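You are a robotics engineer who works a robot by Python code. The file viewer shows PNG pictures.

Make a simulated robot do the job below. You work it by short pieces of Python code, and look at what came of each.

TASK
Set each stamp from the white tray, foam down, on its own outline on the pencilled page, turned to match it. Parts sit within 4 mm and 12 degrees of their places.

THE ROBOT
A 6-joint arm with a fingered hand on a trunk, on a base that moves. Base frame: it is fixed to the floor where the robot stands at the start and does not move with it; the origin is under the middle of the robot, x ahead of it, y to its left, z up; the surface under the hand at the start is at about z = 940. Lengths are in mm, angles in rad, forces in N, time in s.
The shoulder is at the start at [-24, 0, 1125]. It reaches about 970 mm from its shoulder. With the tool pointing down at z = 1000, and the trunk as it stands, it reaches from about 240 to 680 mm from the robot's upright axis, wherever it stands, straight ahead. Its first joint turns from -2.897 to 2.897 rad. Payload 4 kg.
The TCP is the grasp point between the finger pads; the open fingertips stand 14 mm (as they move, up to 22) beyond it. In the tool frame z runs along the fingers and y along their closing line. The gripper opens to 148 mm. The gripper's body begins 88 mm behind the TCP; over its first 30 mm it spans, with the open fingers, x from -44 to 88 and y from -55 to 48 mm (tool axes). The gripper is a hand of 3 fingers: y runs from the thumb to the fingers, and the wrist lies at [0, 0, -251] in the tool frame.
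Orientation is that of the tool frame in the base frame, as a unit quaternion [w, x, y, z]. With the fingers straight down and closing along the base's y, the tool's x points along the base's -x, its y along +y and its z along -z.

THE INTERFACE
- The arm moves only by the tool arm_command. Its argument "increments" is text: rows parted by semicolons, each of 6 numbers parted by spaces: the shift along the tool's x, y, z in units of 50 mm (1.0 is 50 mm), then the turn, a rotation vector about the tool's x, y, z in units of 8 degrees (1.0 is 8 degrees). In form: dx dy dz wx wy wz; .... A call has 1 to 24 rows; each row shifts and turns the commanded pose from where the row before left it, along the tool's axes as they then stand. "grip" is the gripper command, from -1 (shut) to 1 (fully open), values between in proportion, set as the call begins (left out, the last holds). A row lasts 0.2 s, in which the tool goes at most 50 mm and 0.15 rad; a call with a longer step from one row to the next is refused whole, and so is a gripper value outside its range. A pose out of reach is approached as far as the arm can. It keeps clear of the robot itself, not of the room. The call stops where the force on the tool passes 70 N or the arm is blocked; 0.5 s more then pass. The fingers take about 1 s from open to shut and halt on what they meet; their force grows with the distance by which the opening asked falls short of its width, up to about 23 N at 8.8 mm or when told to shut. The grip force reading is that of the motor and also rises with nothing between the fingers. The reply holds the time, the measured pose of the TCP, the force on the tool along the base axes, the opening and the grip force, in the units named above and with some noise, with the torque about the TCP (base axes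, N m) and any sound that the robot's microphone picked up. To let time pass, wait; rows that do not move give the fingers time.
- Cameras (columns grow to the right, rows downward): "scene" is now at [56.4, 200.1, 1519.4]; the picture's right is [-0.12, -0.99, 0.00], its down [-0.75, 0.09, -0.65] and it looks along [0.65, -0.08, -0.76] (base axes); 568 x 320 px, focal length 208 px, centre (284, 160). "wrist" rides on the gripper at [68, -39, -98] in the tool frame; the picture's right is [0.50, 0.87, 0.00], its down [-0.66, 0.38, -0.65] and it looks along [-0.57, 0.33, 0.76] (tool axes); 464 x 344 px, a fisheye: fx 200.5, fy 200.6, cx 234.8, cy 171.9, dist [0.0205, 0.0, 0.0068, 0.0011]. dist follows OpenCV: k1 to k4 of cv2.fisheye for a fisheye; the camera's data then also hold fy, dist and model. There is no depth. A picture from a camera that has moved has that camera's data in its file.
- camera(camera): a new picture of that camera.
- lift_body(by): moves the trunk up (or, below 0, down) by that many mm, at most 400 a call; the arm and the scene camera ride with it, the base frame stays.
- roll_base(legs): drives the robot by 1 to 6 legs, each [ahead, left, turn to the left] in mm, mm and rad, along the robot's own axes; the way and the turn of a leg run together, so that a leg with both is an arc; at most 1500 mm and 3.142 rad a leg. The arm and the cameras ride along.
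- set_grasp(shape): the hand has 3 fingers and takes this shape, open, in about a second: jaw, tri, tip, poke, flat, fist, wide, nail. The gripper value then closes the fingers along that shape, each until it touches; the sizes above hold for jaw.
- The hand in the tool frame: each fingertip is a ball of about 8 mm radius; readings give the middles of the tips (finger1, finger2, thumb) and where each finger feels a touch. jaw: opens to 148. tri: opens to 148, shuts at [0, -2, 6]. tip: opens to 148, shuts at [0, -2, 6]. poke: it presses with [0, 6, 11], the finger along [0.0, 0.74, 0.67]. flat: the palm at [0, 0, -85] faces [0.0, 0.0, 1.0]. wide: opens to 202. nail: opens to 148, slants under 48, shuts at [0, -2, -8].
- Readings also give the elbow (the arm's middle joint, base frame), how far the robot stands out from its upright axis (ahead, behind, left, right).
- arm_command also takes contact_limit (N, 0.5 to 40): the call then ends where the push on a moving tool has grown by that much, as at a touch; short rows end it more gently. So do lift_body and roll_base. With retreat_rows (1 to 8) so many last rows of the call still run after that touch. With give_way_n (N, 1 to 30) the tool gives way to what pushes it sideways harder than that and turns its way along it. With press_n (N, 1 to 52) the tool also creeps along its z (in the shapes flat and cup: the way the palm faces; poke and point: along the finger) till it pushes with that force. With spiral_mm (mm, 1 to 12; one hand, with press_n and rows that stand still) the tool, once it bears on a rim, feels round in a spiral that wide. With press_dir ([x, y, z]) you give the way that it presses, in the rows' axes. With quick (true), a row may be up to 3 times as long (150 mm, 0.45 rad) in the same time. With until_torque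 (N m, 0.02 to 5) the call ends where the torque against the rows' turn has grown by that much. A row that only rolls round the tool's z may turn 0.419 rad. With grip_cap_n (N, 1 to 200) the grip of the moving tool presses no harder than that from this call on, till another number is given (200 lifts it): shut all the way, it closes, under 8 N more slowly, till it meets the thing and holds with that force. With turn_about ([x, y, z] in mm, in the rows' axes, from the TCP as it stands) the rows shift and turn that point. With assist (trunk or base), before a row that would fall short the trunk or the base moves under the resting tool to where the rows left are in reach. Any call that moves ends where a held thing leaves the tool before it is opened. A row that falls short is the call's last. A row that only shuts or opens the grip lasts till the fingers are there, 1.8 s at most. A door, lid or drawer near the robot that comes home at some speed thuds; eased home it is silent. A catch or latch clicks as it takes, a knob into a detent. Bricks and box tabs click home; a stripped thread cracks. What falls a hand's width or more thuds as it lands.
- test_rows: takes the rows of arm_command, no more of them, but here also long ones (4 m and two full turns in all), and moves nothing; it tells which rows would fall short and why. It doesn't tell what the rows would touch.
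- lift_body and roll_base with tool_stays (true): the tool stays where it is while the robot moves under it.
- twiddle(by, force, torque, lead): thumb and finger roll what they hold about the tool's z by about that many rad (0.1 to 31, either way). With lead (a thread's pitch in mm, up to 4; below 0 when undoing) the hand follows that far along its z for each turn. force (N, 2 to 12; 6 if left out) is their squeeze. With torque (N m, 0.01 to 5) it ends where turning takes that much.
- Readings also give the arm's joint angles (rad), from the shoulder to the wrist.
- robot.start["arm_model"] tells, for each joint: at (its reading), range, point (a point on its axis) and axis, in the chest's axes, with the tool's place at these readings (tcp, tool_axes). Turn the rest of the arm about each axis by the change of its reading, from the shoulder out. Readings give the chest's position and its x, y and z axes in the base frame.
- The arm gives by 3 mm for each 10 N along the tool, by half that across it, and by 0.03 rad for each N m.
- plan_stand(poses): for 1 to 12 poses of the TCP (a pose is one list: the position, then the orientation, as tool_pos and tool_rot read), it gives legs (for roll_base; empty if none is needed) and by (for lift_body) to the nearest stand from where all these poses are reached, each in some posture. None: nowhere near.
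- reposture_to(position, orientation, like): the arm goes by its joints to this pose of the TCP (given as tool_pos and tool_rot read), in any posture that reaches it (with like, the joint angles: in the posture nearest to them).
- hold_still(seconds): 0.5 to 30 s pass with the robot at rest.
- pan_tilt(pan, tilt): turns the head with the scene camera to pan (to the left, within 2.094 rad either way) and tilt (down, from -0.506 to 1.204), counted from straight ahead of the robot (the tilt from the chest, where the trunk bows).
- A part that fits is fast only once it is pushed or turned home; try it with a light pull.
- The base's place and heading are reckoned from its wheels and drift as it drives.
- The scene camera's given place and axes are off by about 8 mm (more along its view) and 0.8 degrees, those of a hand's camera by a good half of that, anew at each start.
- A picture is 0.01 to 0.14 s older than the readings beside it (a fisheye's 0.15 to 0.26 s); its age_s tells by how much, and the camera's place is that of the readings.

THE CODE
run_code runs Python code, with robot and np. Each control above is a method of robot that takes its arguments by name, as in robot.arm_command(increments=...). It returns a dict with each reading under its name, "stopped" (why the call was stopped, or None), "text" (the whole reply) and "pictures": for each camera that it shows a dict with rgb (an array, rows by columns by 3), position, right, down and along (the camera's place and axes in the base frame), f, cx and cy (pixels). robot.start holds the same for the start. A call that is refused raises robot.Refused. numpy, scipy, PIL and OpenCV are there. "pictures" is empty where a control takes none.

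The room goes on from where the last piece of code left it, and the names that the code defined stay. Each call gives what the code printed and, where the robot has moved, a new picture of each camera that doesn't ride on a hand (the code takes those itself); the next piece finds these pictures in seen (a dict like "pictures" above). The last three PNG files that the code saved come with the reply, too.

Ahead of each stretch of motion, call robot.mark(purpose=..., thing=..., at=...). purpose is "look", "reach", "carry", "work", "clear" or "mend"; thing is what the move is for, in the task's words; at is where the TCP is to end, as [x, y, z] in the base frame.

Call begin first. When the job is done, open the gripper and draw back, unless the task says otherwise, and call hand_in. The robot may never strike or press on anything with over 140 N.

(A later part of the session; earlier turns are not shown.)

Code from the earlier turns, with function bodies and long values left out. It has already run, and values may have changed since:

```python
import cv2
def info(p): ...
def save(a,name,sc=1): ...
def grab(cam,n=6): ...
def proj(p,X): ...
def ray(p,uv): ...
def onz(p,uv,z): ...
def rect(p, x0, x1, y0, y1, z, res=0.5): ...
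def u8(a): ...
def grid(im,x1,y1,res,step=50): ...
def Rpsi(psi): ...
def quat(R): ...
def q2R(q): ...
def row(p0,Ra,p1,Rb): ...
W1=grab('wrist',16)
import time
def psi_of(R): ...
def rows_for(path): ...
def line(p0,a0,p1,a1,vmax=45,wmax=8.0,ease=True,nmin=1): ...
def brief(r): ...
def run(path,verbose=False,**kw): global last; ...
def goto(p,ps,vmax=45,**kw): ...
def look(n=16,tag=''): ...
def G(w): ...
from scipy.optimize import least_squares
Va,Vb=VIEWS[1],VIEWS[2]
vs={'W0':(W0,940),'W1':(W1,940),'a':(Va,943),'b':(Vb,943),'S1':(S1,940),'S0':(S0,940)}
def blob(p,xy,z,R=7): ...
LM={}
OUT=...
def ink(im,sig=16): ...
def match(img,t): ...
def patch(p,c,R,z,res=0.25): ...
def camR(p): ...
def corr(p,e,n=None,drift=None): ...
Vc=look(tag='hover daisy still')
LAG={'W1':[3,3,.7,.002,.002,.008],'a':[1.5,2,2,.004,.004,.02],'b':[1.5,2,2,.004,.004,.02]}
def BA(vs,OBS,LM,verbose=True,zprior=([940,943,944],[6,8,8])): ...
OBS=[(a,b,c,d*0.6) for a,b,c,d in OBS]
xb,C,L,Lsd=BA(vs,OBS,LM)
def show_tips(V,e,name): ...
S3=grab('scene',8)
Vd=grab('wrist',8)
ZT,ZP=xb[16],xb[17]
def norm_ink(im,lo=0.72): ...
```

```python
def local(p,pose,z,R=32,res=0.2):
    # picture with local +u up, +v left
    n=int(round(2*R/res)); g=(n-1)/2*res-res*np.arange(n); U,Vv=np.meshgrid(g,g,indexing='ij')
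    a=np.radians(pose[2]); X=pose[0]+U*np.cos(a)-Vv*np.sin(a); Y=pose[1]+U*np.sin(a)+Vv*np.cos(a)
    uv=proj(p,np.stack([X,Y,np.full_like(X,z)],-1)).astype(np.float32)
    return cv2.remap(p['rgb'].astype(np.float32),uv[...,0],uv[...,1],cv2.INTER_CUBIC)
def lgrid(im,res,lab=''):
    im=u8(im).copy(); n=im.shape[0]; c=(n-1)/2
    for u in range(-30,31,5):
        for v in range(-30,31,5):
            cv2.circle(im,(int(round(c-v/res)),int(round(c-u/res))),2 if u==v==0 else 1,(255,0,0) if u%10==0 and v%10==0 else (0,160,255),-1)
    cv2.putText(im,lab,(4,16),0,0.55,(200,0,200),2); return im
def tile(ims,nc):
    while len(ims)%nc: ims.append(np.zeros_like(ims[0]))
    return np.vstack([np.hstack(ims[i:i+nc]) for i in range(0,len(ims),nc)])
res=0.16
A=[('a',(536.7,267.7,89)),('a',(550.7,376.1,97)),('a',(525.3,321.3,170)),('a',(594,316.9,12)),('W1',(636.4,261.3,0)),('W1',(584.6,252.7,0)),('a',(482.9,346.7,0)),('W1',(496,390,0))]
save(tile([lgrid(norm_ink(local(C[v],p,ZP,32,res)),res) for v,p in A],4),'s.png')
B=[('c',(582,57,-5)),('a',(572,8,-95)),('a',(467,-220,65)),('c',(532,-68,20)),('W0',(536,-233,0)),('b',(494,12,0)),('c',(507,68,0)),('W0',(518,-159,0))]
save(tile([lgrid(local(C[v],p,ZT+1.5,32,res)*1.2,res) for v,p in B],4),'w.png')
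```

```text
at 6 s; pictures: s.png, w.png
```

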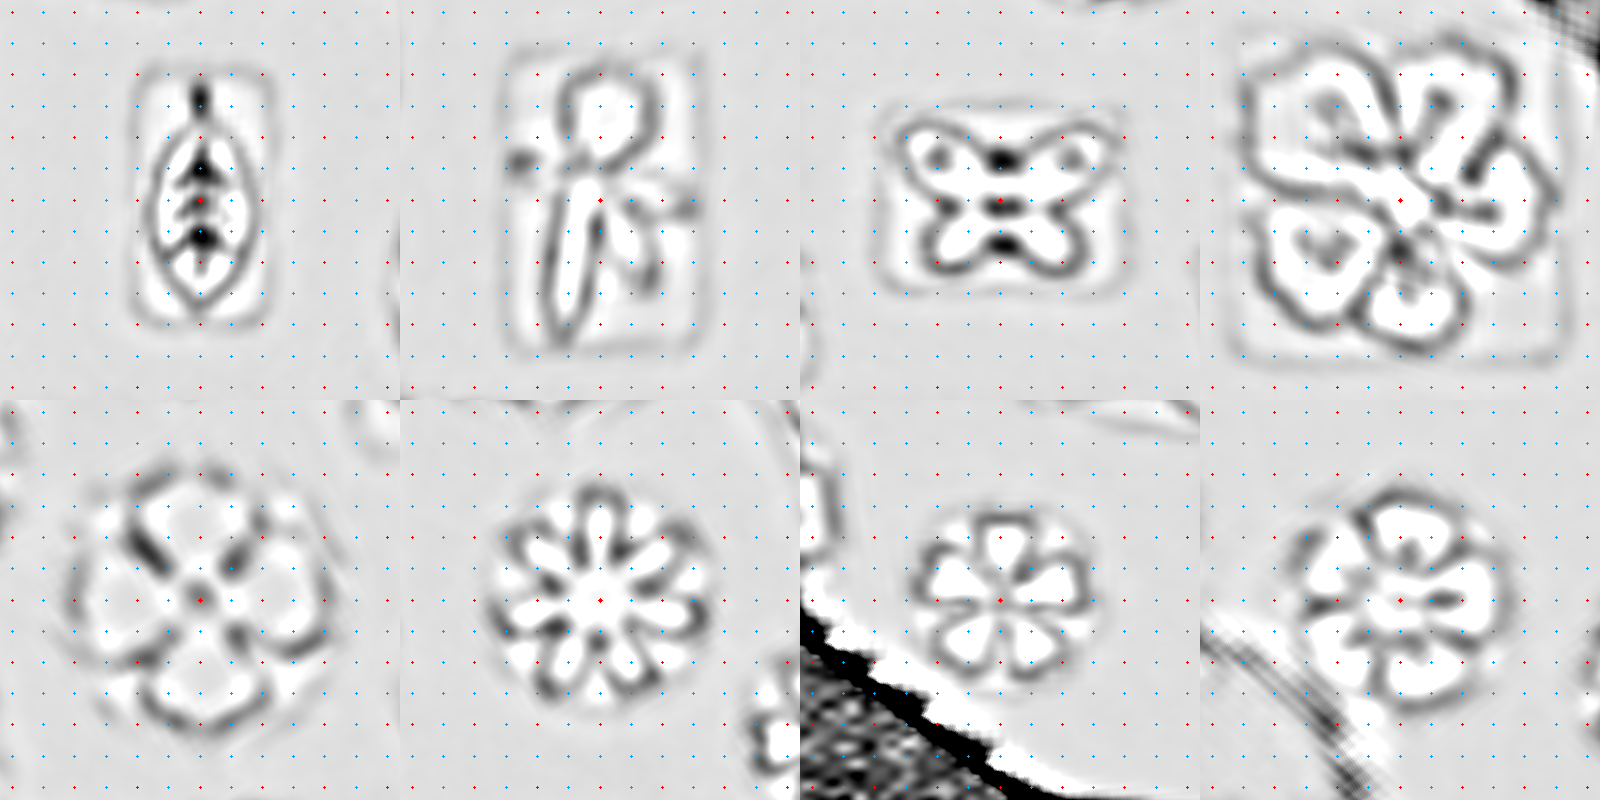

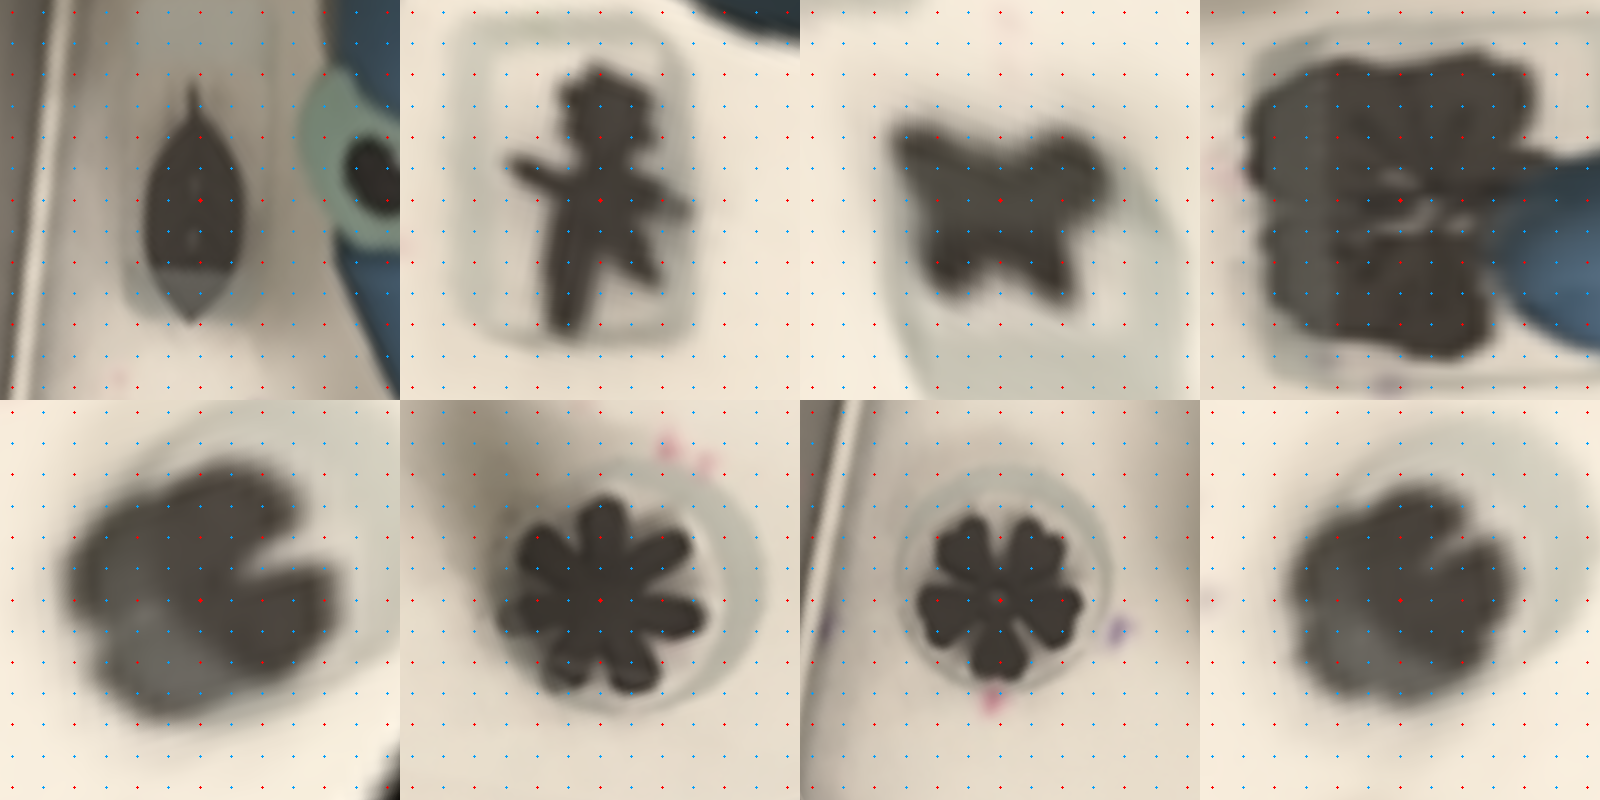

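```python
from scipy.optimize import minimize
TR=0.2; TN=361; TC=180
def P2(uv): uv=np.asarray(uv,float); return np.round(np.stack([TC-uv[:,1]/TR,TC-uv[:,0]/TR],1)*16).astype(np.int32)
def fill(polys):
    m=np.zeros((TN,TN),np.uint8)
    for q in polys: cv2.fillPoly(m,[P2(q)],255,cv2.LINE_AA,4)
    return m.astype(np.float32)/255
def rot2(q,a):
    a=np.radians(a); return np.asarray(q,float)@np.array([[np.cos(a),np.sin(a)],[-np.sin(a),np.cos(a)]])
tt=np.linspace(0,2*np.pi,48,endpoint=False)
def ell(c,a,b,ang=0): return rot2(np.stack([a*np.cos(tt),b*np.sin(tt)],1),ang)+c
def lens(p,q,hw):
    p=np.array(p,float);q=np.array(q,float);d=q-p; return ell((p+q)/2,np.linalg.norm(d)/2,hw,np.degrees(np.arctan2(d[1],d[0])))
def petals(half,n):
    h=np.array(half,float); q=np.vstack([h,(h*[1,-1])[::-1]]); return [rot2(q,360*i/n) for i in range(n)]
def tp(pts,c): return [((c[1]-y)/6.25,(c[0]-x)/6.25) for x,y in pts]
def rrect(a,b,r=3.5):
    return np.vstack([ell(((a-r)*sx,(b-r)*sy),r,r)[i*12:i*12+13] if i<3 else ell(((a-r)*sx,(b-r)*sy),r,r)[36:] for i,(sx,sy) in enumerate([(1,1),(-1,1),(-1,-1),(1,-1)])])
sc_=(605.5,199.5)
K={}
K['leaf']=dict(n=1,blk=(20.6,11.3),foam=petals([(18.6,0.5),(12.6,0.7),(10,3.2),(6,6),(2,7.5),(-2.5,8),(-7,7.5),(-11,6),(-15,3.3),(-18.3,0.1)],1),extra=[[(12,0),(-12,0)],[(4,0),(1,4)],[(4,0),(1,-4)],[(-1,0),(-4,4)],[(-1,0),(-4,-4)],[(-6,0),(-9,4)],[(-6,0),(-9,-4)]])
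K['sprig']=dict(n=1,blk=(24.2,15.6),foam=[ell(tp([(607,115)],sc_)[0],7.8,7.4),lens(*tp([(590,140),(560,345)],sc_),3.6),lens(*tp([(590,195),(508,158)],sc_),2.0),lens(*tp([(600,172),(695,213)],sc_),2.3),lens(*tp([(600,180),(658,292)],sc_),2.9)],extra=[])
K['fly']=dict(n=1,blk=(15,19.8),foam=[ell((5.2,s*8.8),9.6,5,s*53) for s in(1,-1)]+[ell((-5.6,s*7),7.2,4.6,s*135) for s in (1,-1)]+[ell((0,0),6.5,3)],extra=[ell((6.5,s*10.5),1,1) for s in(1,-1)]+[[(-1,-3),(-1,3)]])
K['big']=dict(n=1,blk=(26.8,26.8),foam=[tp([(1340,48),(1375,68),(1397,130),(1405,65),(1450,42),(1500,65),(1512,100),(1497,138),(1530,155),(1552,190),(1535,245),(1505,265),(1470,258),(1440,240),(1467,300),(1450,340),(1420,350),(1375,340),(1355,315),(1315,328),(1275,295),(1260,265),(1257,215),(1330,195),(1255,178),(1248,130),(1250,85),(1290,58)],(1401,199))],extra=[tp(q,(1401,199)) for q in [[(1355,315),(1400,240)],[(1497,138),(1470,180)],[(1330,195),(1370,205)],[(1430,205),(1495,212)],[(1340,150),(1405,155)],[(1405,155),(1440,100)]]])
K['clover']=dict(n=4,rad=22.5,foam=petals([(0.5,0.4),(6,4.4),(11,9),(15,10.3),(18.5,7),(20.8,1.5)],4),extra=[])
K['daisy']=dict(n=7,rad=18.6,foam=petals([(0,1),(5,2.2),(9,3.2),(13,3.6),(15.5,2.7),(16.8,1)],7),extra=[])
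K['small']=dict(n=5,rad=15.4,foam=petals([(0,0.6),(3,1.6),(6,2.9),(10,4.6),(12.3,4),(13.3,2),(12.8,0)],5),extra=[])
K['rose']=dict(n=5,rad=19,foam=petals([(0,0.1),(6,4.2),(9,5.8),(12,7.8),(15,6),(17,1.5)],5),extra=[rot2([(5,0),(9,0)],72*i) for i in range(5)])
def build(k):
    d=K[k]; d['mask']=fill(d['foam']); d['poly']=rrect(*d['blk']) if 'blk' in d else ell((0,0),d['rad'],d['rad'])
    m=np.zeros((TN,TN),np.uint8); cv2.polylines(m,[P2(d['poly'])],True,70,3,cv2.LINE_AA,4)
    cs,_=cv2.findContours((d['mask']>0.5).astype(np.uint8),cv2.RETR_LIST,cv2.CHAIN_APPROX_NONE); d['cont']=[np.stack([(TC-c[:,0,1])*TR,(TC-c[:,0,0])*TR],1) for c in cs]
    cv2.drawContours(m,cs,-1,255,3)
    for q in d['extra']: cv2.polylines(m,[P2(q)],False,255,3,cv2.LINE_AA,4)
    d['ink']=m.astype(np.float32)/255; d['R']=np.linalg.norm(d['poly'],axis=1).max()
for k in K: build(k)
def warpT(T,dx,dy,ang,n,res):
    a=np.radians(ang);c=(n-1)/2;s=res/TR;ca,sa=np.cos(a),np.sin(a)
    # out pixel (i,j): X=(c-i)res-dx, Y=(c-j)res-dy ; u=X ca+Y sa ; v=-X sa+Y ca
    X0=c*res-dx;Y0=c*res-dy
    M=np.array([[s*ca,-s*sa,TC-(-X0*sa+Y0*ca)/TR],[s*sa,s*ca,TC-(X0*ca+Y0*sa)/TR]])
    return cv2.warpAffine(T,M,(n,n),flags=cv2.INTER_LINEAR|cv2.WARP_INVERSE_MAP)
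def fingermask(p):
    if 'fm' in p: return p['fm']
    im=cv2.GaussianBlur(p['rgb'].astype(np.float32),(0,0),0.8); s=im.sum(2)+10
    m=(((im[...,2]-im[...,0])/s>0.02)|((im[...,1]-im[...,0])/s>0.022)|(s<40)).astype(np.uint8)
    m=cv2.morphologyEx(m,cv2.MORPH_OPEN,np.ones((3,3),np.uint8))
    if p.get('model')=='fisheye':
        m=cv2.morphologyEx(m,cv2.MORPH_CLOSE,cv2.getStructuringElement(cv2.MORPH_ELLIPSE,(15,15)))
        m[:2]=1;m[-2:]=1;m[:,:2]=1;m[:,-2:]=1
    p['fm']=cv2.dilate(m,cv2.getStructuringElement(cv2.MORPH_ELLIPSE,(7,7)) if p.get('model')=='fisheye' else np.ones((3,3),np.uint8)).astype(np.float32); return p['fm']
def fit(p,kind,pose,z,mode='foam',search=5,arange=None,hf=3.0,show=False):
    d=K[kind]; res=0.4; R=d['R']+search+3; im=local(p,(pose[0],pose[1],0),z+(hf/2 if mode=='foam' else 0),R,res); n=im.shape[0]
    free=local({**p,'rgb':1-fingermask(p)},(pose[0],pose[1],0),z,R,res)>0.9
    v=np.array([pose[0],pose[1],z])-p['position']; dist=np.linalg.norm(v); tn=v[:2]/-v[2]; px=dist/p['f']*np.sqrt(dist/-v[2])
    g=im.mean(2)+1
    if mode=='foam':
        T=cv2.GaussianBlur(d['mask'],(0,0),0.7); obs=np.clip(1-g/np.percentile(g[free] if free.any() else g,75),0.1,0.55)
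        def model(dx,dy,a):
            m=np.max([warpT(T,dx+tn[0]*h,dy+tn[1]*h,a,n,res) for h in(-hf/2,0,hf/2)],0); return cv2.GaussianBlur(m,(0,0),0.75*px/res)
    else:
        T=cv2.GaussianBlur(d['ink'],(0,0),1); wv=free.astype(np.float32); lg=np.log(g)
        def hp(a): return a-cv2.GaussianBlur(a*wv,(0,0),3.5/res)/(cv2.GaussianBlur(wv,(0,0),3.5/res)+1e-4)
        obs=np.clip(-hp(lg),-0.15,0.25)
        def model(dx,dy,a): return hp(cv2.GaussianBlur(warpT(T,dx,dy,a,n,res),(0,0),0.8*px/res))
    big=cv2.dilate(fill([d['poly']]),cv2.getStructuringElement(cv2.MORPH_ELLIPSE,(21,21)))
    if arange is None: arange=180/d['n']
    best=[]; k=int(search/res)
    for a in np.arange(pose[2]-arange,pose[2]+arange+0.01,min(4,arange/2)):
        m=model(0,0,a)[k:-k,k:-k]; w=warpT(big,0,0,a,n,res)[k:-k,k:-k]; F=free.astype(np.float32)
        cc=lambda A,B:cv2.matchTemplate(A.astype(np.float32),B.astype(np.float32),cv2.TM_CCORR)
        N=cc(F,w)+1e-3;So=cc(F*obs,w);Sm=cc(F,w*m);s=(cc(F*obs,w*m)-So*Sm/N)/np.sqrt(np.clip((cc(F*obs**2,w)-So**2/N)*(cc(F,w*m*m)-Sm**2/N),1e-6,None))
        i,j=np.unravel_index(s.argmax(),s.shape); best.append((s[i,j],(k-i)*res,(k-j)*res,a))
    b=max(best); W_=(warpT(big,*b[1:],n,res)>0.5); vis=(W_&free).sum()/W_.sum(); W_&=free
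    if W_.sum()<50: return dict(pose=np.array(pose,float),sc=0,vis=0,px=px,im=np.zeros((250,250,3),np.uint8),all=best)
    def cost(x): return -np.nan_to_num(np.corrcoef(model(*x)[W_],obs[W_])[0,1])
    x0=np.array(b[1:]); s=minimize(cost,x0,method='Nelder-Mead',options=dict(initial_simplex=x0+np.array([[0,0,0],[.5,0,0],[0,.5,0],[0,0,2]]),xatol=0.03,fatol=1e-5))
    out=dict(pose=np.array([pose[0]+s.x[0],pose[1]+s.x[1],s.x[2]]),sc=-s.fun,vis=vis,px=px,all=best)
    if show:
        sc=300/n; v_=cv2.resize(u8(im*(200/np.percentile(g,85))) if mode=='foam' else u8(np.dstack([200-obs*700]*3)),(300,300),interpolation=cv2.INTER_CUBIC)
        for q,col in [(c,(255,60,0)) for c in d['cont']]+[(d['poly'],(0,120,255))]:
            w=rot2(q,s.x[2])+s.x[:2]; cv2.polylines(v_,[np.round(np.stack([149.5-w[:,1]/res*sc,149.5-w[:,0]/res*sc],1)*16).astype(np.int32)],True,col,1,cv2.LINE_AA,4)
        cv2.putText(v_,'%s %.2f v%.2f'%(show,out['sc'],vis),(3,14),0,0.5,(200,0,200),1); out['im']=v_
    return out
ST={'cloverA':(693,3,0),'cloverB':(536,-233,0),'smallA':(677,-86,0),'smallB':(631,24,0),'smallC':(507,68,0),'daisyA':(614,-42,0),'daisyB':(580,-165,0),'daisyC':(472,-22,0),'roseA':(642,-163,0),'roseB':(518,-159,0),'flyA':(612,-98,35),'flyB':(467,-220,65),'sprigA':(572,8,-95),'sprigB':(617,-257,-105),'leafA':(581,58,-5),'leafB':(456,-75,48),'leafC':(455,-152,157),'leafD':(664,-241,60),'bigA':(532,-68,20)}
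ims=[]
for s,ps in ST.items():
    rs=[(v,fit(C[v],s[:-1],ps,ZT,search=4,show=s+' '+v)) for v in (['c'] if s=='daisyC' else ['c','a','W1','W0','S1'])]
    rs=[(v,r) for v,r in rs if r['vis']>0.7 and r['sc']>0.8]
    print(s,' | '.join('%s %s %.2f'%(v,r['pose'].round(1),r['sc']) for v,r in rs))
    v,r=min(rs,key=lambda t:t[1]['px']/t[1]['vis']**3); ST[s]=r['pose']; ims.append(r['im'])
save(tile(ims,5),'w.png')
```

```text
cloverA a [693.    3.3 -13.6] 0.98 | W0 [693.6   3.  -13.7] 0.98 | S1 [692.7   3.3 -14.1] 0.94
cloverB c [ 537.1 -233.9  -23. ] 0.93 | W0 [ 537.5 -233.   -22.6] 0.95 | S1 [ 536.8 -232.8  -21.9] 0.90
smallA c [677.4 -86.9  20.5] 0.93 | a [677.4 -87.3  21.8] 0.96 | W1 [677.4 -87.   21. ] 0.95 | S1 [677.1 -87.   20.9] 0.88
smallB a [632.   24.6 -12.7] 0.97 | W1 [632.1  24.7 -13.5] 0.95 | W0 [632.4  24.4 -12.9] 0.98 | S1 [631.9  24.3 -11.4] 0.90
smallC c [507.6  68.3  35.2] 0.90 | a [507.1  68.2 -36.8] 0.92 | W1 [507.3  68.5 -36.7] 0.92 | W0 [507.2  68.4 -37.4] 0.96 | S1 [506.9  68.2  33.2] 0.91
daisyA c [614.6 -41.4  21.9] 0.94 | a [614.9 -42.2  21.8] 0.97 | W1 [614.9 -42.   22. ] 0.96 | S1 [614.6 -42.2  22.6] 0.92
daisyB W0 [ 580.7 -165.4  -21.3] 0.97 | S1 [ 580.  -165.7  -20.8] 0.88
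daisyC c [472.  -19.6  -5. ] 0.93
roseA c [ 642.5 -163.4  -13. ] 0.91 | a [ 642.5 -163.9  -12.1] 0.96 | W0 [ 643.2 -163.6  -16.5] 0.96 | S1 [ 642.3 -163.4  -14.3] 0.90
roseB c [ 518.1 -159.6  -10. ] 0.92 | a [ 518.6 -159.1   -7.6] 0.93 | W0 [ 518.5 -158.9   -9.9] 0.96 | S1 [ 518.  -159.    -9.9] 0.91
flyA c [ 612.1 -100.8   27.7] 0.95 | a [ 612.  -100.8   27.8] 0.96 | W1 [ 612.  -100.5   27.9] 0.94 | S1 [ 611.5 -100.8   26.9] 0.92
flyB c [ 465.1 -223.1   60.8] 0.93 | a [ 465.8 -222.1   60.5] 0.93 | W0 [ 466.1 -220.8   59.4] 0.93 | S1 [ 465.8 -221.7   61.8] 0.93
sprigA a [571.    8.8 -95.4] 0.94 | W1 [571.3   9.1 -95.4] 0.93 | W0 [571.5   8.8 -94.7] 0.97 | S1 [570.9   8.7 -96.6] 0.91
sprigB W0 [ 618.1 -256.8 -101.5] 0.95 | S1 [ 617.5 -256.9 -101.5] 0.90
leafA c [582.5  57.7  -4.7] 0.95 | a [581.4  58.   -6.9] 0.97 | W1 [581.4  58.5  -5.7] 0.94 | W0 [581.3  58.1  -8. ] 0.97 | S1 [581.2  58.   -7.8] 0.95
leafB c [457.  -74.7  50.1] 0.94 | a [457.5 -74.2  49.8] 0.94 | W0 [457.3 -74.1  50.5] 0.97 | S1 [457.  -74.2  49.1] 0.95
leafC c [ 453.9 -153.2  156.2] 0.93 | a [ 454.8 -152.4  156.9] 0.93 | W0 [ 454.6 -151.9  157.7] 0.93 | S1 [ 454.1 -152.2  155.9] 0.92
leafD c [ 665.7 -242.4   54.6] 0.94 | W0 [ 665.9 -242.2   52.2] 0.97 | S1 [ 665.6 -242.1   53.6] 0.93
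bigA c [531.4 -70.4  21.8] 0.94 | S1 [531.2 -70.4  22.6] 0.91
at 6 s; pictures: w.png
```

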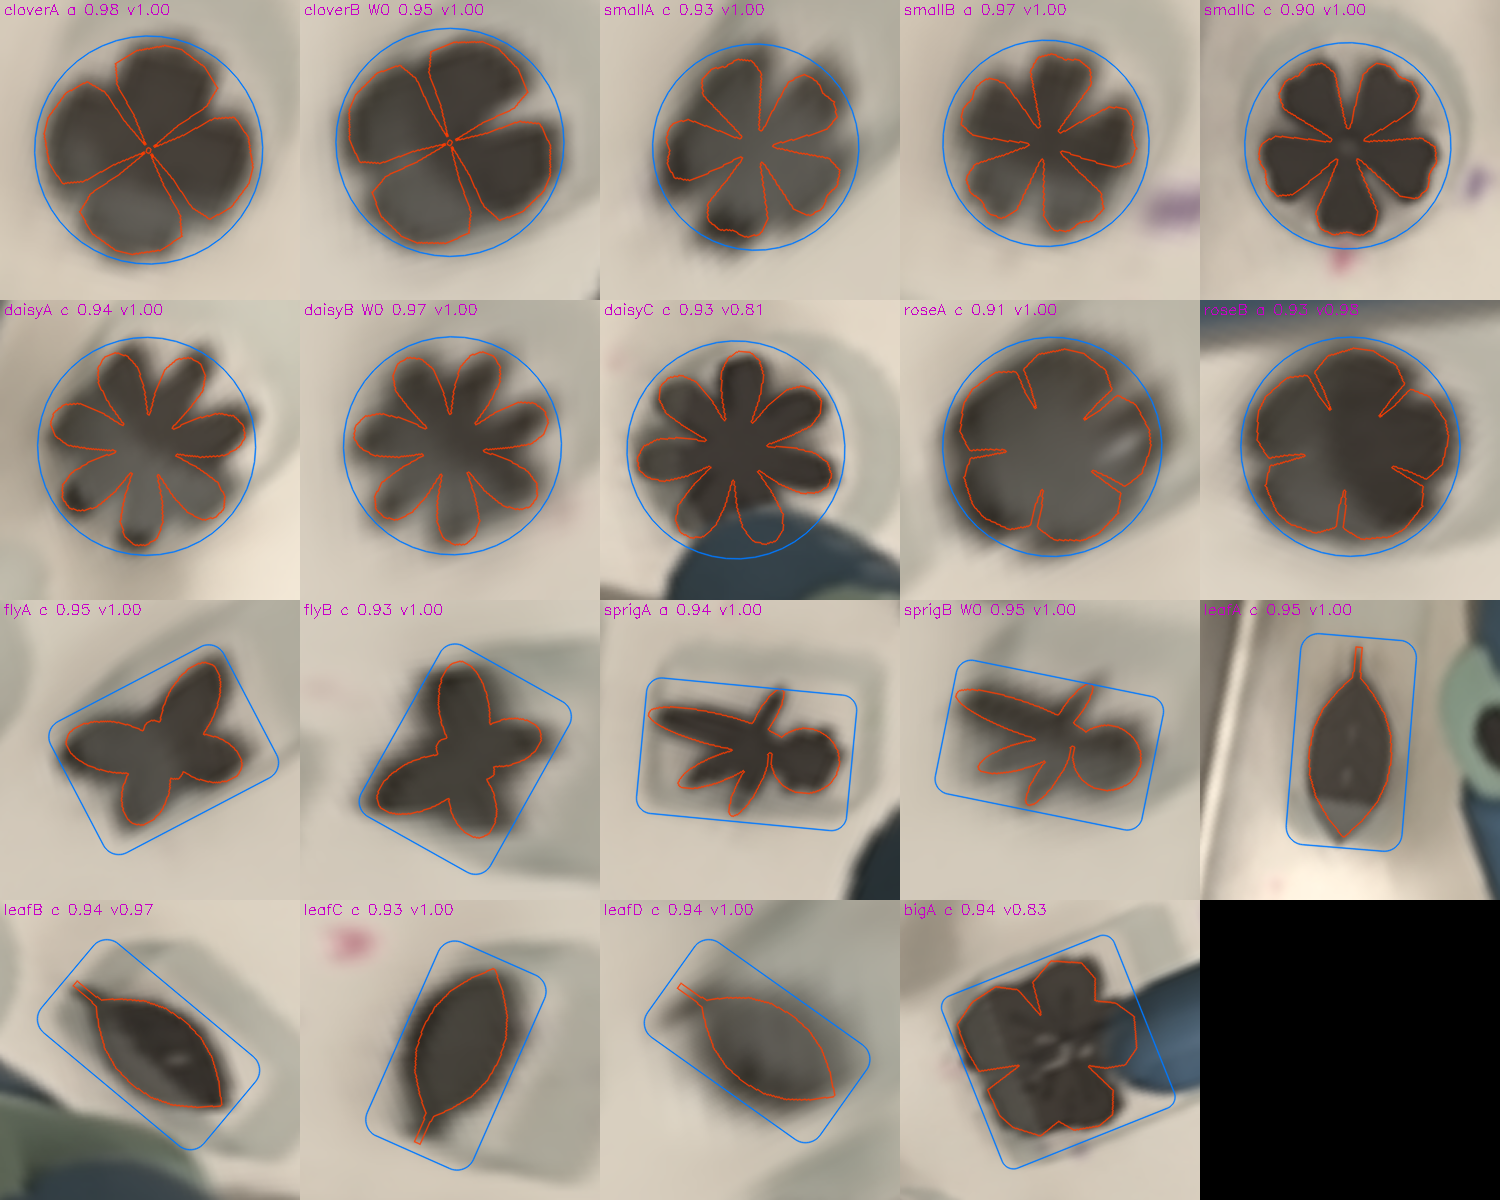

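```python
OK_={k:v[0] for k,v in OUT.items()}
ang0={3:81,4:85,7:-62,8:48,9:31,10:12,14:97,15:89,16:170}
OL={}; ims=[]
for k in OUT:
    xy=L.get('o%d'%k,{17:(504,444),18:(496,390)}.get(k)); ps=(xy[0],xy[1],ang0.get(k,0))
    rs=[(v,fit(C[v],OK_[k],ps,ZP,'ink',search=4,show='%d %s'%(k,v))) for v in ['a','W1','W0','S1']]
    rs=[(v,r) for v,r in rs if r['vis']>0.7 and r['sc']>0.3]
    print(k,OK_[k],' | '.join('%s %s %.2f'%(v,r['pose'].round(1),r['sc']) for v,r in rs))
    v,r=min(rs,key=lambda t:t[1]['px']/t[1]['vis']**3); OL[k]=r['pose']; ims.append(r['im'])
save(tile(ims,5),'s.png')
```

```text
1 small W1 [703.5 308.7  29.1] 0.66 | W0 [703.3 308.   23.9] 0.50 | S1 [704.  308.9  28.3] 0.60
2 daisy W1 [689.1 265.3 -25.4] 0.81 | W0 [688.8 264.9 -24.9] 0.60 | S1 [689.2 265.5  25.5] 0.57
3 sprig a [673.  211.9  80.3] 0.86 | W1 [673.  211.5  79.8] 0.79 | W0 [673.2 211.5  79.7] 0.69
4 leaf a [658.3 358.9  80.9] 0.44 | W1 [659.  358.   84.4] 0.65 | W0 [658.6 356.5  80.8] 0.73 | S1 [658.9 358.4  83.1] 0.54
5 daisy W1 [659.  307.7 -23.8] 0.81 | W0 [659.5 307.6 -23.9] 0.61 | S1 [659.1 307.4 -22.9] 0.58
6 clover W1 [636.6 261.3   3.6] 0.82 | W0 [636.8 261.2   3.4] 0.88 | S1 [636.6 261.1   3.7] 0.70
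7 fly W1 [612.2 209.2 -64.2] 0.86 | W0 [612.3 209.  -65.1] 0.70 | S1 [612.2 209.  -65. ] 0.65
8 leaf a [606.1 435.9  45.4] 0.73 | W1 [606.3 435.7  45.3] 0.62 | W0 [605.1 435.6  40.9] 0.72 | S1 [604.4 433.7  48.1] 0.61
9 leaf a [610.8 383.6  36.7] 0.80 | W1 [610.6 383.4  35.7] 0.79 | W0 [610.4 383.3  36.8] 0.76 | S1 [611.1 384.   35. ] 0.56
10 big a [594.3 316.9  12.1] 0.71 | W1 [594.2 316.7  12.2] 0.67 | W0 [594.2 317.1  11.8] 0.66 | S1 [594.2 317.3  12. ] 0.51
11 daisy W1 [585.  252.9  -1.2] 0.89 | W0 [584.8 252.7  -1.9] 0.59 | S1 [584.8 253.3  -1.4] 0.64
12 small a [563.1 214.2  25.7] 0.90 | W1 [563.  214.2  25.6] 0.89 | W0 [562.9 214.2  24.5] 0.71 | S1 [562.7 214.4  26.3] 0.74
code17:62: RuntimeWarning: invalid value encountered in log
  T=cv2.GaussianBlur(d['ink'],(0,0),1); wv=free.astype(np.float32); lg=np.log(g)
code2:37: RuntimeWarning: invalid value encountered in cast
  def u8(a): return np.clip(a,0,255).astype(np.uint8)
13 rose W1 [554.  433.  -35.5] 0.78 | W0 [553.6 433.9 -38.1] 0.57 | S1 [554.  433.5 -37.5] 0.56
14 sprig a [551.4 376.2  96.5] 0.82 | W1 [551.3 376.3  96.5] 0.85 | W0 [551.4 376.5  96.2] 0.75 | S1 [551.3 376.4  96.1] 0.67
15 leaf a [537.  268.7  89.1] 0.85 | W1 [537.  268.6  89.1] 0.84 | W0 [537.  268.8  88.9] 0.62 | S1 [537.3 268.7  91.4] 0.66
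16 fly a [525.6 322.  168.8] 0.87 | W1 [525.5 322.  168.9] 0.85 | W0 [525.4 322.  169.3] 0.66 | S1 [525.6 322.  168.3] 0.59
17 clover W0 [501.3 444.2  37.6] 0.90 | S1 [501.5 443.6  37.6] 0.64
18 rose W1 [495.6 390.5 -14.2] 0.84 | W0 [495.4 391.  -15.6] 0.75 | S1 [495.6 390.7 -12.9] 0.53
19 small W1 [482.7 346.5  -3.3] 0.89 | W0 [482.9 346.8  -4.4] 0.60 | S1 [483.  346.4  -4.3] 0.54
at 6 s; pictures: s.png
```

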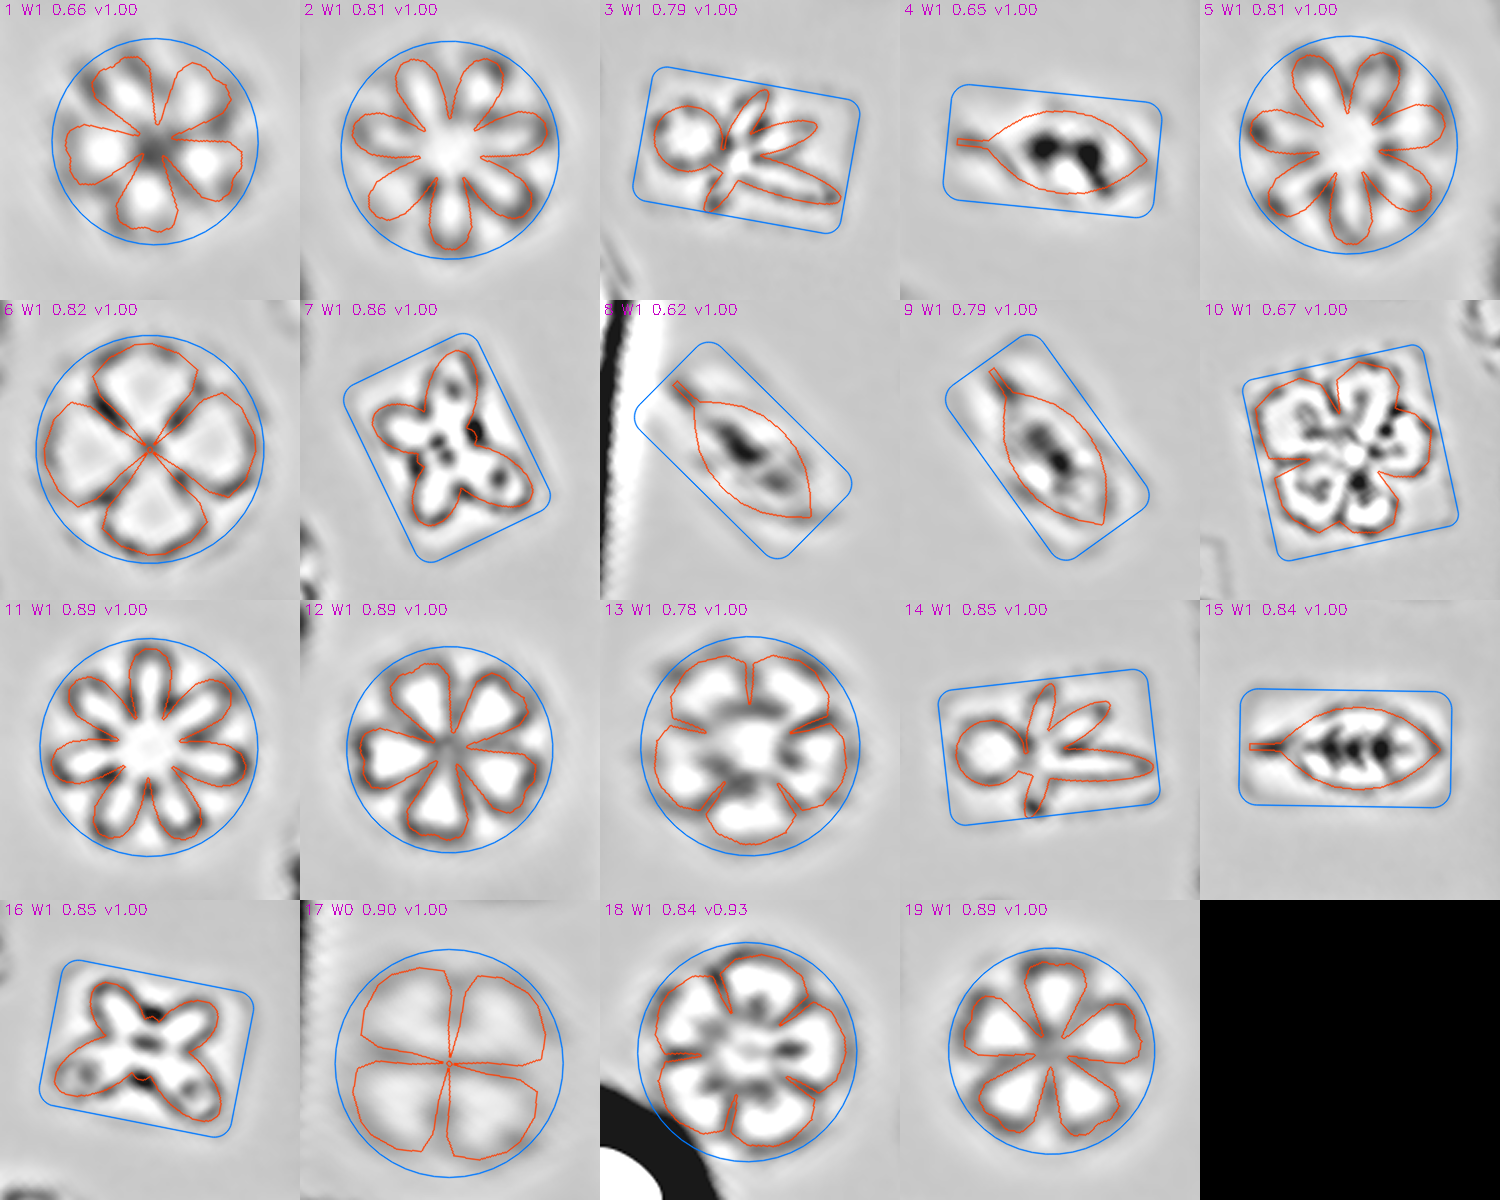

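```python
def fingerpt(V,uv,az,lat):
    p=corr(V,xb[:6]); o=V['tool_R'].T@(p['position']-V['tool_pos']); d=V['tool_R'].T@ray(p,(np.array(uv)+0.5)/3-0.5)
    a=np.radians(az); e=np.array([np.cos(a),np.sin(a),0]); nrm=np.array([-np.sin(a),np.cos(a),0]); nrm*=np.sign(nrm@o)
    t=(lat-nrm@o)/(nrm@d); X=o+t*d; return round(X@e,1),round(X[2],1)
for nm,V,a,b,c,d in [('148',W1,(291,337),(241,498),(1140,343),(1202,504)),('96',Va,(400,383),(228,501),(1064,368),(1199,505)),('63',Vc,(475,413),(280,497),(994,387),(1148,502))]:
    print(nm,'left',fingerpt(V,a,-90,9.5),fingerpt(V,b,-90,12),'right',fingerpt(V,c,30,9.5),fingerpt(V,d,30,12))
for q in [(573,395),(560,365),(520,346),(480,360),(445,381),(550,445),(520,465)]: print(q,fingerpt(Vc,q,-90,0))
print()
for q in [(862,400),(875,365),(910,347),(980,352),(880,435),(950,462)]: print(q,fingerpt(Vc,q,30,0))
```

```text
148 left (np.float64(79.0), np.float64(-19.4)) (np.float64(65.9), np.float64(-52.3)) right (np.float64(78.7), np.float64(-20.9)) (np.float64(66.4), np.float64(-53.9))
96 left (np.float64(58.7), np.float64(-21.6)) (np.float64(65.9), np.float64(-55.0)) right (np.float64(64.1), np.float64(-21.0)) (np.float64(64.5), np.float64(-55.1))
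63 left (np.float64(46.3), np.float64(-23.7)) (np.float64(60.5), np.float64(-53.9)) right (np.float64(52.2), np.float64(-20.3)) (np.float64(58.6), np.float64(-53.5))
(573, 395) (np.float64(32.8), np.float64(7.2))
(560, 365) (np.float64(37.5), np.float64(15.9))
(520, 346) (np.float64(46.8), np.float64(16.3))
(480, 360) (np.float64(52.1), np.float64(5.0))
(445, 381) (np.float64(55.3), np.float64(-5.9))
(550, 445) (np.float64(33.6), np.float64(-10.8))
(520, 465) (np.float64(37.1), np.float64(-18.9))

(862, 400) (np.float64(32.3), np.float64(5.8))
(875, 365) (np.float64(37.7), np.float64(16.1))
(910, 347) (np.float64(46.1), np.float64(16.9))
(980, 352) (np.float64(57.4), np.float64(4.5))
(880, 435) (np.float64(32.9), np.float64(-7.0))
(950, 462) (np.float64(41.8), np.float64(-21.1))
at 6 s; pictures: none, as the robot has not moved
```

```python
def sd(kind,pose,X):
    q=rot2(np.asarray(X,float)-np.asarray(pose[:2]),-pose[2]); d=K[kind]
    if 'rad' in d: return np.linalg.norm(q,axis=-1)-d['rad']
    e=np.abs(q)-(np.array(d['blk'])-3); return np.linalg.norm(np.clip(e,0,None),axis=-1)+np.minimum(e.max(-1),0)-3
def sd_rim(X):
    q=rot2(X,10.7); return np.minimum(np.minimum(q[...,0]-440,721-q[...,0]),np.minimum(q[...,1]+176,184-q[...,1]))
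def dirv(a): a=np.radians(a); return np.stack([np.cos(a),np.sin(a)],-1)
from scipy.optimize import brentq
def grasps(kind):
    d=K[kind]
    if 'rad' in d: return [dict(phi=p,c=np.zeros(2),r=d['rad']+8,type='o') for p in range(0,120,5)]
    out=[]
    for phi in (0,90,180,270):
        h=d['blk'][(phi//90)%2]; w=d['blk'][1-(phi//90)%2]
        r=brentq(lambda r: sd(kind,(0,0,0),dirv(phi)*(h+8-r)+r*dirv(phi+120))-8,15,60)
        out.append(dict(phi=phi,c=dirv(phi)*(h+8-r),r=r,type='end' if h>=w else 'side'))
    return out
GR={k:grasps(k) for k in K}
for k in ['leaf','sprig','fly','big']: print(k,[(g['phi'],g['c'].round(1),round(g['r'],1),g['type']) for g in GR[k]])
def fpts(pose,g,gap):
    c=np.array(pose[:2])+rot2(g['c'],pose[2]); e=dirv(pose[2]+g['phi']+np.array([0,120,240]))
    return np.vstack([c+e*(g['r']+gap),c+e*(g['r']+gap+4.5)]),np.array([9,9,9,10,10,10])
SN=list(ST); ON=list(OL)
def pick_cl(s,g,gap=4):
    X,rr=fpts(ST[s],g,gap)
    return np.array([(sd(t[:-1],ST[t],X)-rr).min() if t!=s else (sd_rim(X)-rr).min()+2 for t in SN])
def place_cl(o,ang,g,gap=3):
    X,rr=fpts((OL[o][0],OL[o][1],ang),g,gap)
    return np.array([(sd(OK_[t],OL[t],X)-rr).min() if t!=o else 99 for t in ON])
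def wrap(a,p=360): return (a+p/2)%p-p/2
def options():
    OP={}
    for s in SN:
        kd=s[:-1]; pc=[pick_cl(s,g) for g in GR[kd]]
        for o in ON:
            if OK_[o]!=kd: continue
            n=K[kd]['n']; ds=[wrap(OL[o][2]-ST[s][2]+360/n*i) for i in range(n)]
            if n>1: ds=[d for d in ds if -60<d<100]
            rows=[(gi,d,pc[gi],place_cl(o,ST[s][2]+d,g)) for gi,g in enumerate(GR[kd]) for d in ds]
            OP[s,o]=dict(gi=np.array([r[0] for r in rows]),d=np.array([r[1] for r in rows]),pc=np.array([r[2] for r in rows]),qc=np.array([r[3] for r in rows]),pen=np.array([1.0*(GR[kd][r[0]]['type']=='side') for r in rows]))
    return OP
OP=options()
def evalplan(plan,tray0,page0,detail=False):
    tr=tray0.copy();pg=page0.copy();tot=0;det=[]
    for s,o in plan:
        q=OP[s,o]; a=q['pc'][:,tr].min(1); b=q['qc'][:,pg].min(1) if pg.any() else np.full(len(a),99.)
        c=0.25*np.clip(7-a,0,None)**2+0.3*np.clip(8-b,0,None)**2+(np.abs(q['d']-20)/90)**2+q['pen']*SIDEPEN-0.02*np.minimum(a,20)-0.02*np.minimum(b,20)
        i=c.argmin(); tot+=c[i]; tr[SN.index(s)]=False; pg[ON.index(o)]=True
        if detail: det.append((s,o,GR[s[:-1]][q['gi'][i]],q['d'][i],a[i],b[i]))
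    return det if detail else tot
SIDEPEN=1.0
import random
def search(plan,tray0,page0,fix=1,iters=6000,T0=3):
    cur=list(plan);c=evalplan(cur,tray0,page0);best=(c,list(cur))
    for it in range(iters):
        T=T0*(0.02/T0)**(it/iters); p=list(cur); u=random.random()
        if u<0.6:
            i,j=random.randrange(fix,len(p)),random.randrange(fix,len(p)); p.insert(j,p.pop(i))
        else:
            i=random.randrange(len(p)); js=[j for j in range(len(p)) if j!=i and p[j][0][:-1]==p[i][0][:-1]]
            if not js: continue
            j=random.choice(js)
            if u<0.8 or min(i,j)<fix: p[i],p[j]=(p[i][0],p[j][1]),(p[j][0],p[i][1])
            else: p[i],p[j]=(p[j][0],p[i][1]),(p[i][0],p[j][1])
        c2=evalplan(p,tray0,page0)
        if c2<c or random.random()<np.exp((c-c2)/T):
            cur,c=p,c2
            if c<best[0]: best=(c,list(p))
    return best
plan=[];used=set()
for s in ['daisyC']+[s for s in SN if s!='daisyC']:
    o=[o for o in ON if OK_[o]==s[:-1] and o not in used][0]; used.add(o); plan.append((s,o))
tray0=np.ones(19,bool);page0=np.zeros(19,bool)
t=time.time(); c,plan=search(plan,tray0,page0,iters=12000); print(c,time.time()-t)
def showplan(plan):
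    for s,o,g,d,a,b in evalplan(plan,tray0,page0,True): print(s,o,g['type'],g['phi'],'turn %.0f pick %.1f place %.1f'%(d,a,b))
showplan(plan)
```

```text
leaf [(0, array([6.3, 0. ]), 22.3, 'end'), (90, array([-0. , -5.9]), 25.2, 'side'), (180, array([-6.3,  0. ]), 22.3, 'end'), (270, array([0. , 5.9]), 25.2, 'side')]
sprig [(0, array([4.9, 0. ]), 27.3, 'end'), (90, array([-0., -7.]), 30.6, 'side'), (180, array([-4.9,  0. ]), 27.3, 'end'), (270, array([0., 7.]), 30.6, 'side')]
fly [(0, array([-5.5, -0. ]), 28.5, 'side'), (90, array([0. , 1.2]), 26.6, 'end'), (180, array([ 5.5, -0. ]), 28.5, 'side'), (270, array([-0. , -1.2]), 26.6, 'end')]
big [(0, array([-5.3, -0. ]), 40.1, 'end'), (90, array([-0. , -5.3]), 40.1, 'end'), (180, array([ 5.3, -0. ]), 40.1, 'end'), (270, array([0. , 5.3]), 40.1, 'end')]
314.6460350210017 22.74541997909546
daisyC 2 o 115 turn 31 pick 1.5 place 99.0
sprigB 14 end 180 turn -162 pick 8.0 place 122.7
leafD 4 end 0 turn 30 pick -6.6 place 53.2
smallC 12 o 105 turn -10 pick -1.8 place 77.3
daisyA 11 o 60 turn -23 pick 8.2 place 14.0
smallA 1 o 40 turn 9 pick 10.2 place 10.5
flyA 16 end 90 turn 141 pick 9.5 place 10.7
leafA 9 end 0 turn 40 pick -14.4 place 14.0
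sprigA 3 end 180 turn 175 pick 19.1 place 20.9
smallB 19 o 40 turn 9 pick 14.9 place 12.3
roseA 18 o 10 turn 71 pick 16.1 place 9.4
bigA 10 end 90 turn -10 pick 19.1 place 4.8
daisyB 5 o 5 turn 49 pick 14.3 place -2.0
cloverA 17 o 55 turn 51 pick 8.7 place 13.4
roseB 13 o 10 turn -28 pick 21.5 place 6.6
leafC 15 end 180 turn -67 pick 11.6 place 3.9
flyB 7 end 270 turn -125 pick 8.9 place 1.4
leafB 8 end 180 turn -5 pick -3.9 place 6.5
cloverB 6 o 30 turn 26 pick 0.7 place -1.7
at 6 s; pictures: none, as the robot has not moved
```

```python
def profile(p,P0,n,tvec,half=12,z=None):
    z=ZT if z is None else z
    s=np.arange(-25,25,0.1); t=np.arange(-half,half+.1,1)
    X=P0+s[None,:,None]*n+t[:,None,None]*tvec; X=np.concatenate([X,np.full(X.shape[:2]+(1,),z)],-1)
    uv=proj(p,X).astype(np.float32); return s,cv2.remap(p['rgb'].astype(np.float32),uv[...,0],uv[...,1],cv2.INTER_CUBIC).mean((0,2))
U_=dirv(-10.7);V_=dirv(79.3)
def plot(curves,x0,x1,W_=800,H=400):
    im=np.full((H,W_,3),255,np.uint8); cols=[(255,0,0),(0,160,0),(0,0,255),(200,0,200),(0,170,170),(120,120,0)]
    for x in range(int(x0)//5*5,int(x1)+1,5):
        c=int((x-x0)/(x1-x0)*W_); cv2.line(im,(c,0),(c,H),(220,220,220),1); cv2.putText(im,str(x),(c-10,H-5),0,0.4,(0,0,0),1)
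    for i,(nm,x,y) in enumerate(curves):
        cv2.polylines(im,[np.stack([(x-x0)/(x1-x0)*W_,H-y/256*H],1).astype(np.int32)],False,cols[i],1,cv2.LINE_AA); cv2.putText(im,nm,(5,H-30-15*i),0,0.45,cols[i],1)
    return im
ims=[]
for P,n,tv,b,names in [(500*U_+188*V_,V_,U_,188,['c','a','W1','W0','S1']),(560*U_+188*V_,V_,U_,188,['c','a','W1','W0','S1']),(436*U_+130*V_,U_,V_,436,['c','a','W0','S1']),(725*U_+40*V_,U_,V_,725,['c','a','W1','S1'])]:
    cs=[]
    for v in names:
        s,y=profile(C[v],P,n,tv,8); o=C[v]['position']; cs.append(('%s tan %.2f'%(v,((P-o[:2])@n)/(o[2]-ZT)),s+b,y))
    ims.append(plot(cs,b-25,b+25))
save(tile(ims,2),'w.png')
```

```text
at 6 s; pictures: w.png
```

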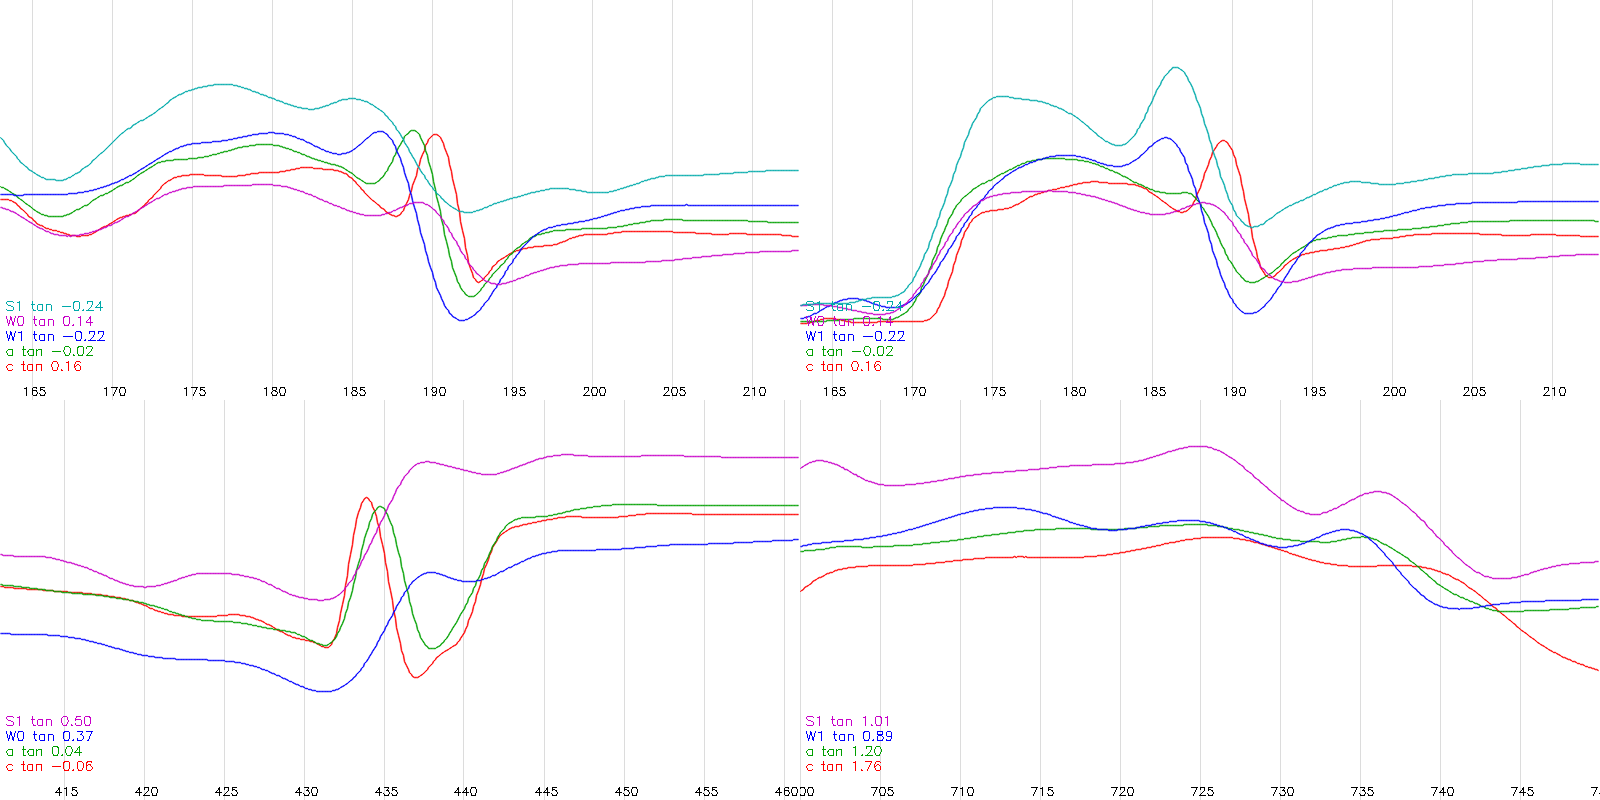

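```python
RIM=dict(a=-10.9,u0=433.9,u1=725.5,v0=-184,v1=190.6)
def rimpoly(): return rot2([(RIM['u0'],RIM['v0']),(RIM['u1'],RIM['v0']),(RIM['u1'],RIM['v1']),(RIM['u0'],RIM['v1'])],RIM['a'])
def overlay(p,x0,x1,y0,y1,z,res,polys,gain=1):
    im=grid(rect(p,x0,x1,y0,y1,z,res)*gain,x1,y1,res,20)
    for q,col in polys: cv2.polylines(im,[np.round(np.stack([(y1-q[:,1])/res,(x1-q[:,0])/res],1)*16).astype(np.int32)],True,col,1,cv2.LINE_AA,4)
    return im
for v,nm in [('S1','s.png'),('c','w.png'),('W0','x.png')]:
    save(overlay(C[v],380,770,-340,120,ZT+9,0.33,[(rimpoly(),(255,0,0))]),nm)
```

```text
at 6 s; pictures: s.png, w.png, x.png
```

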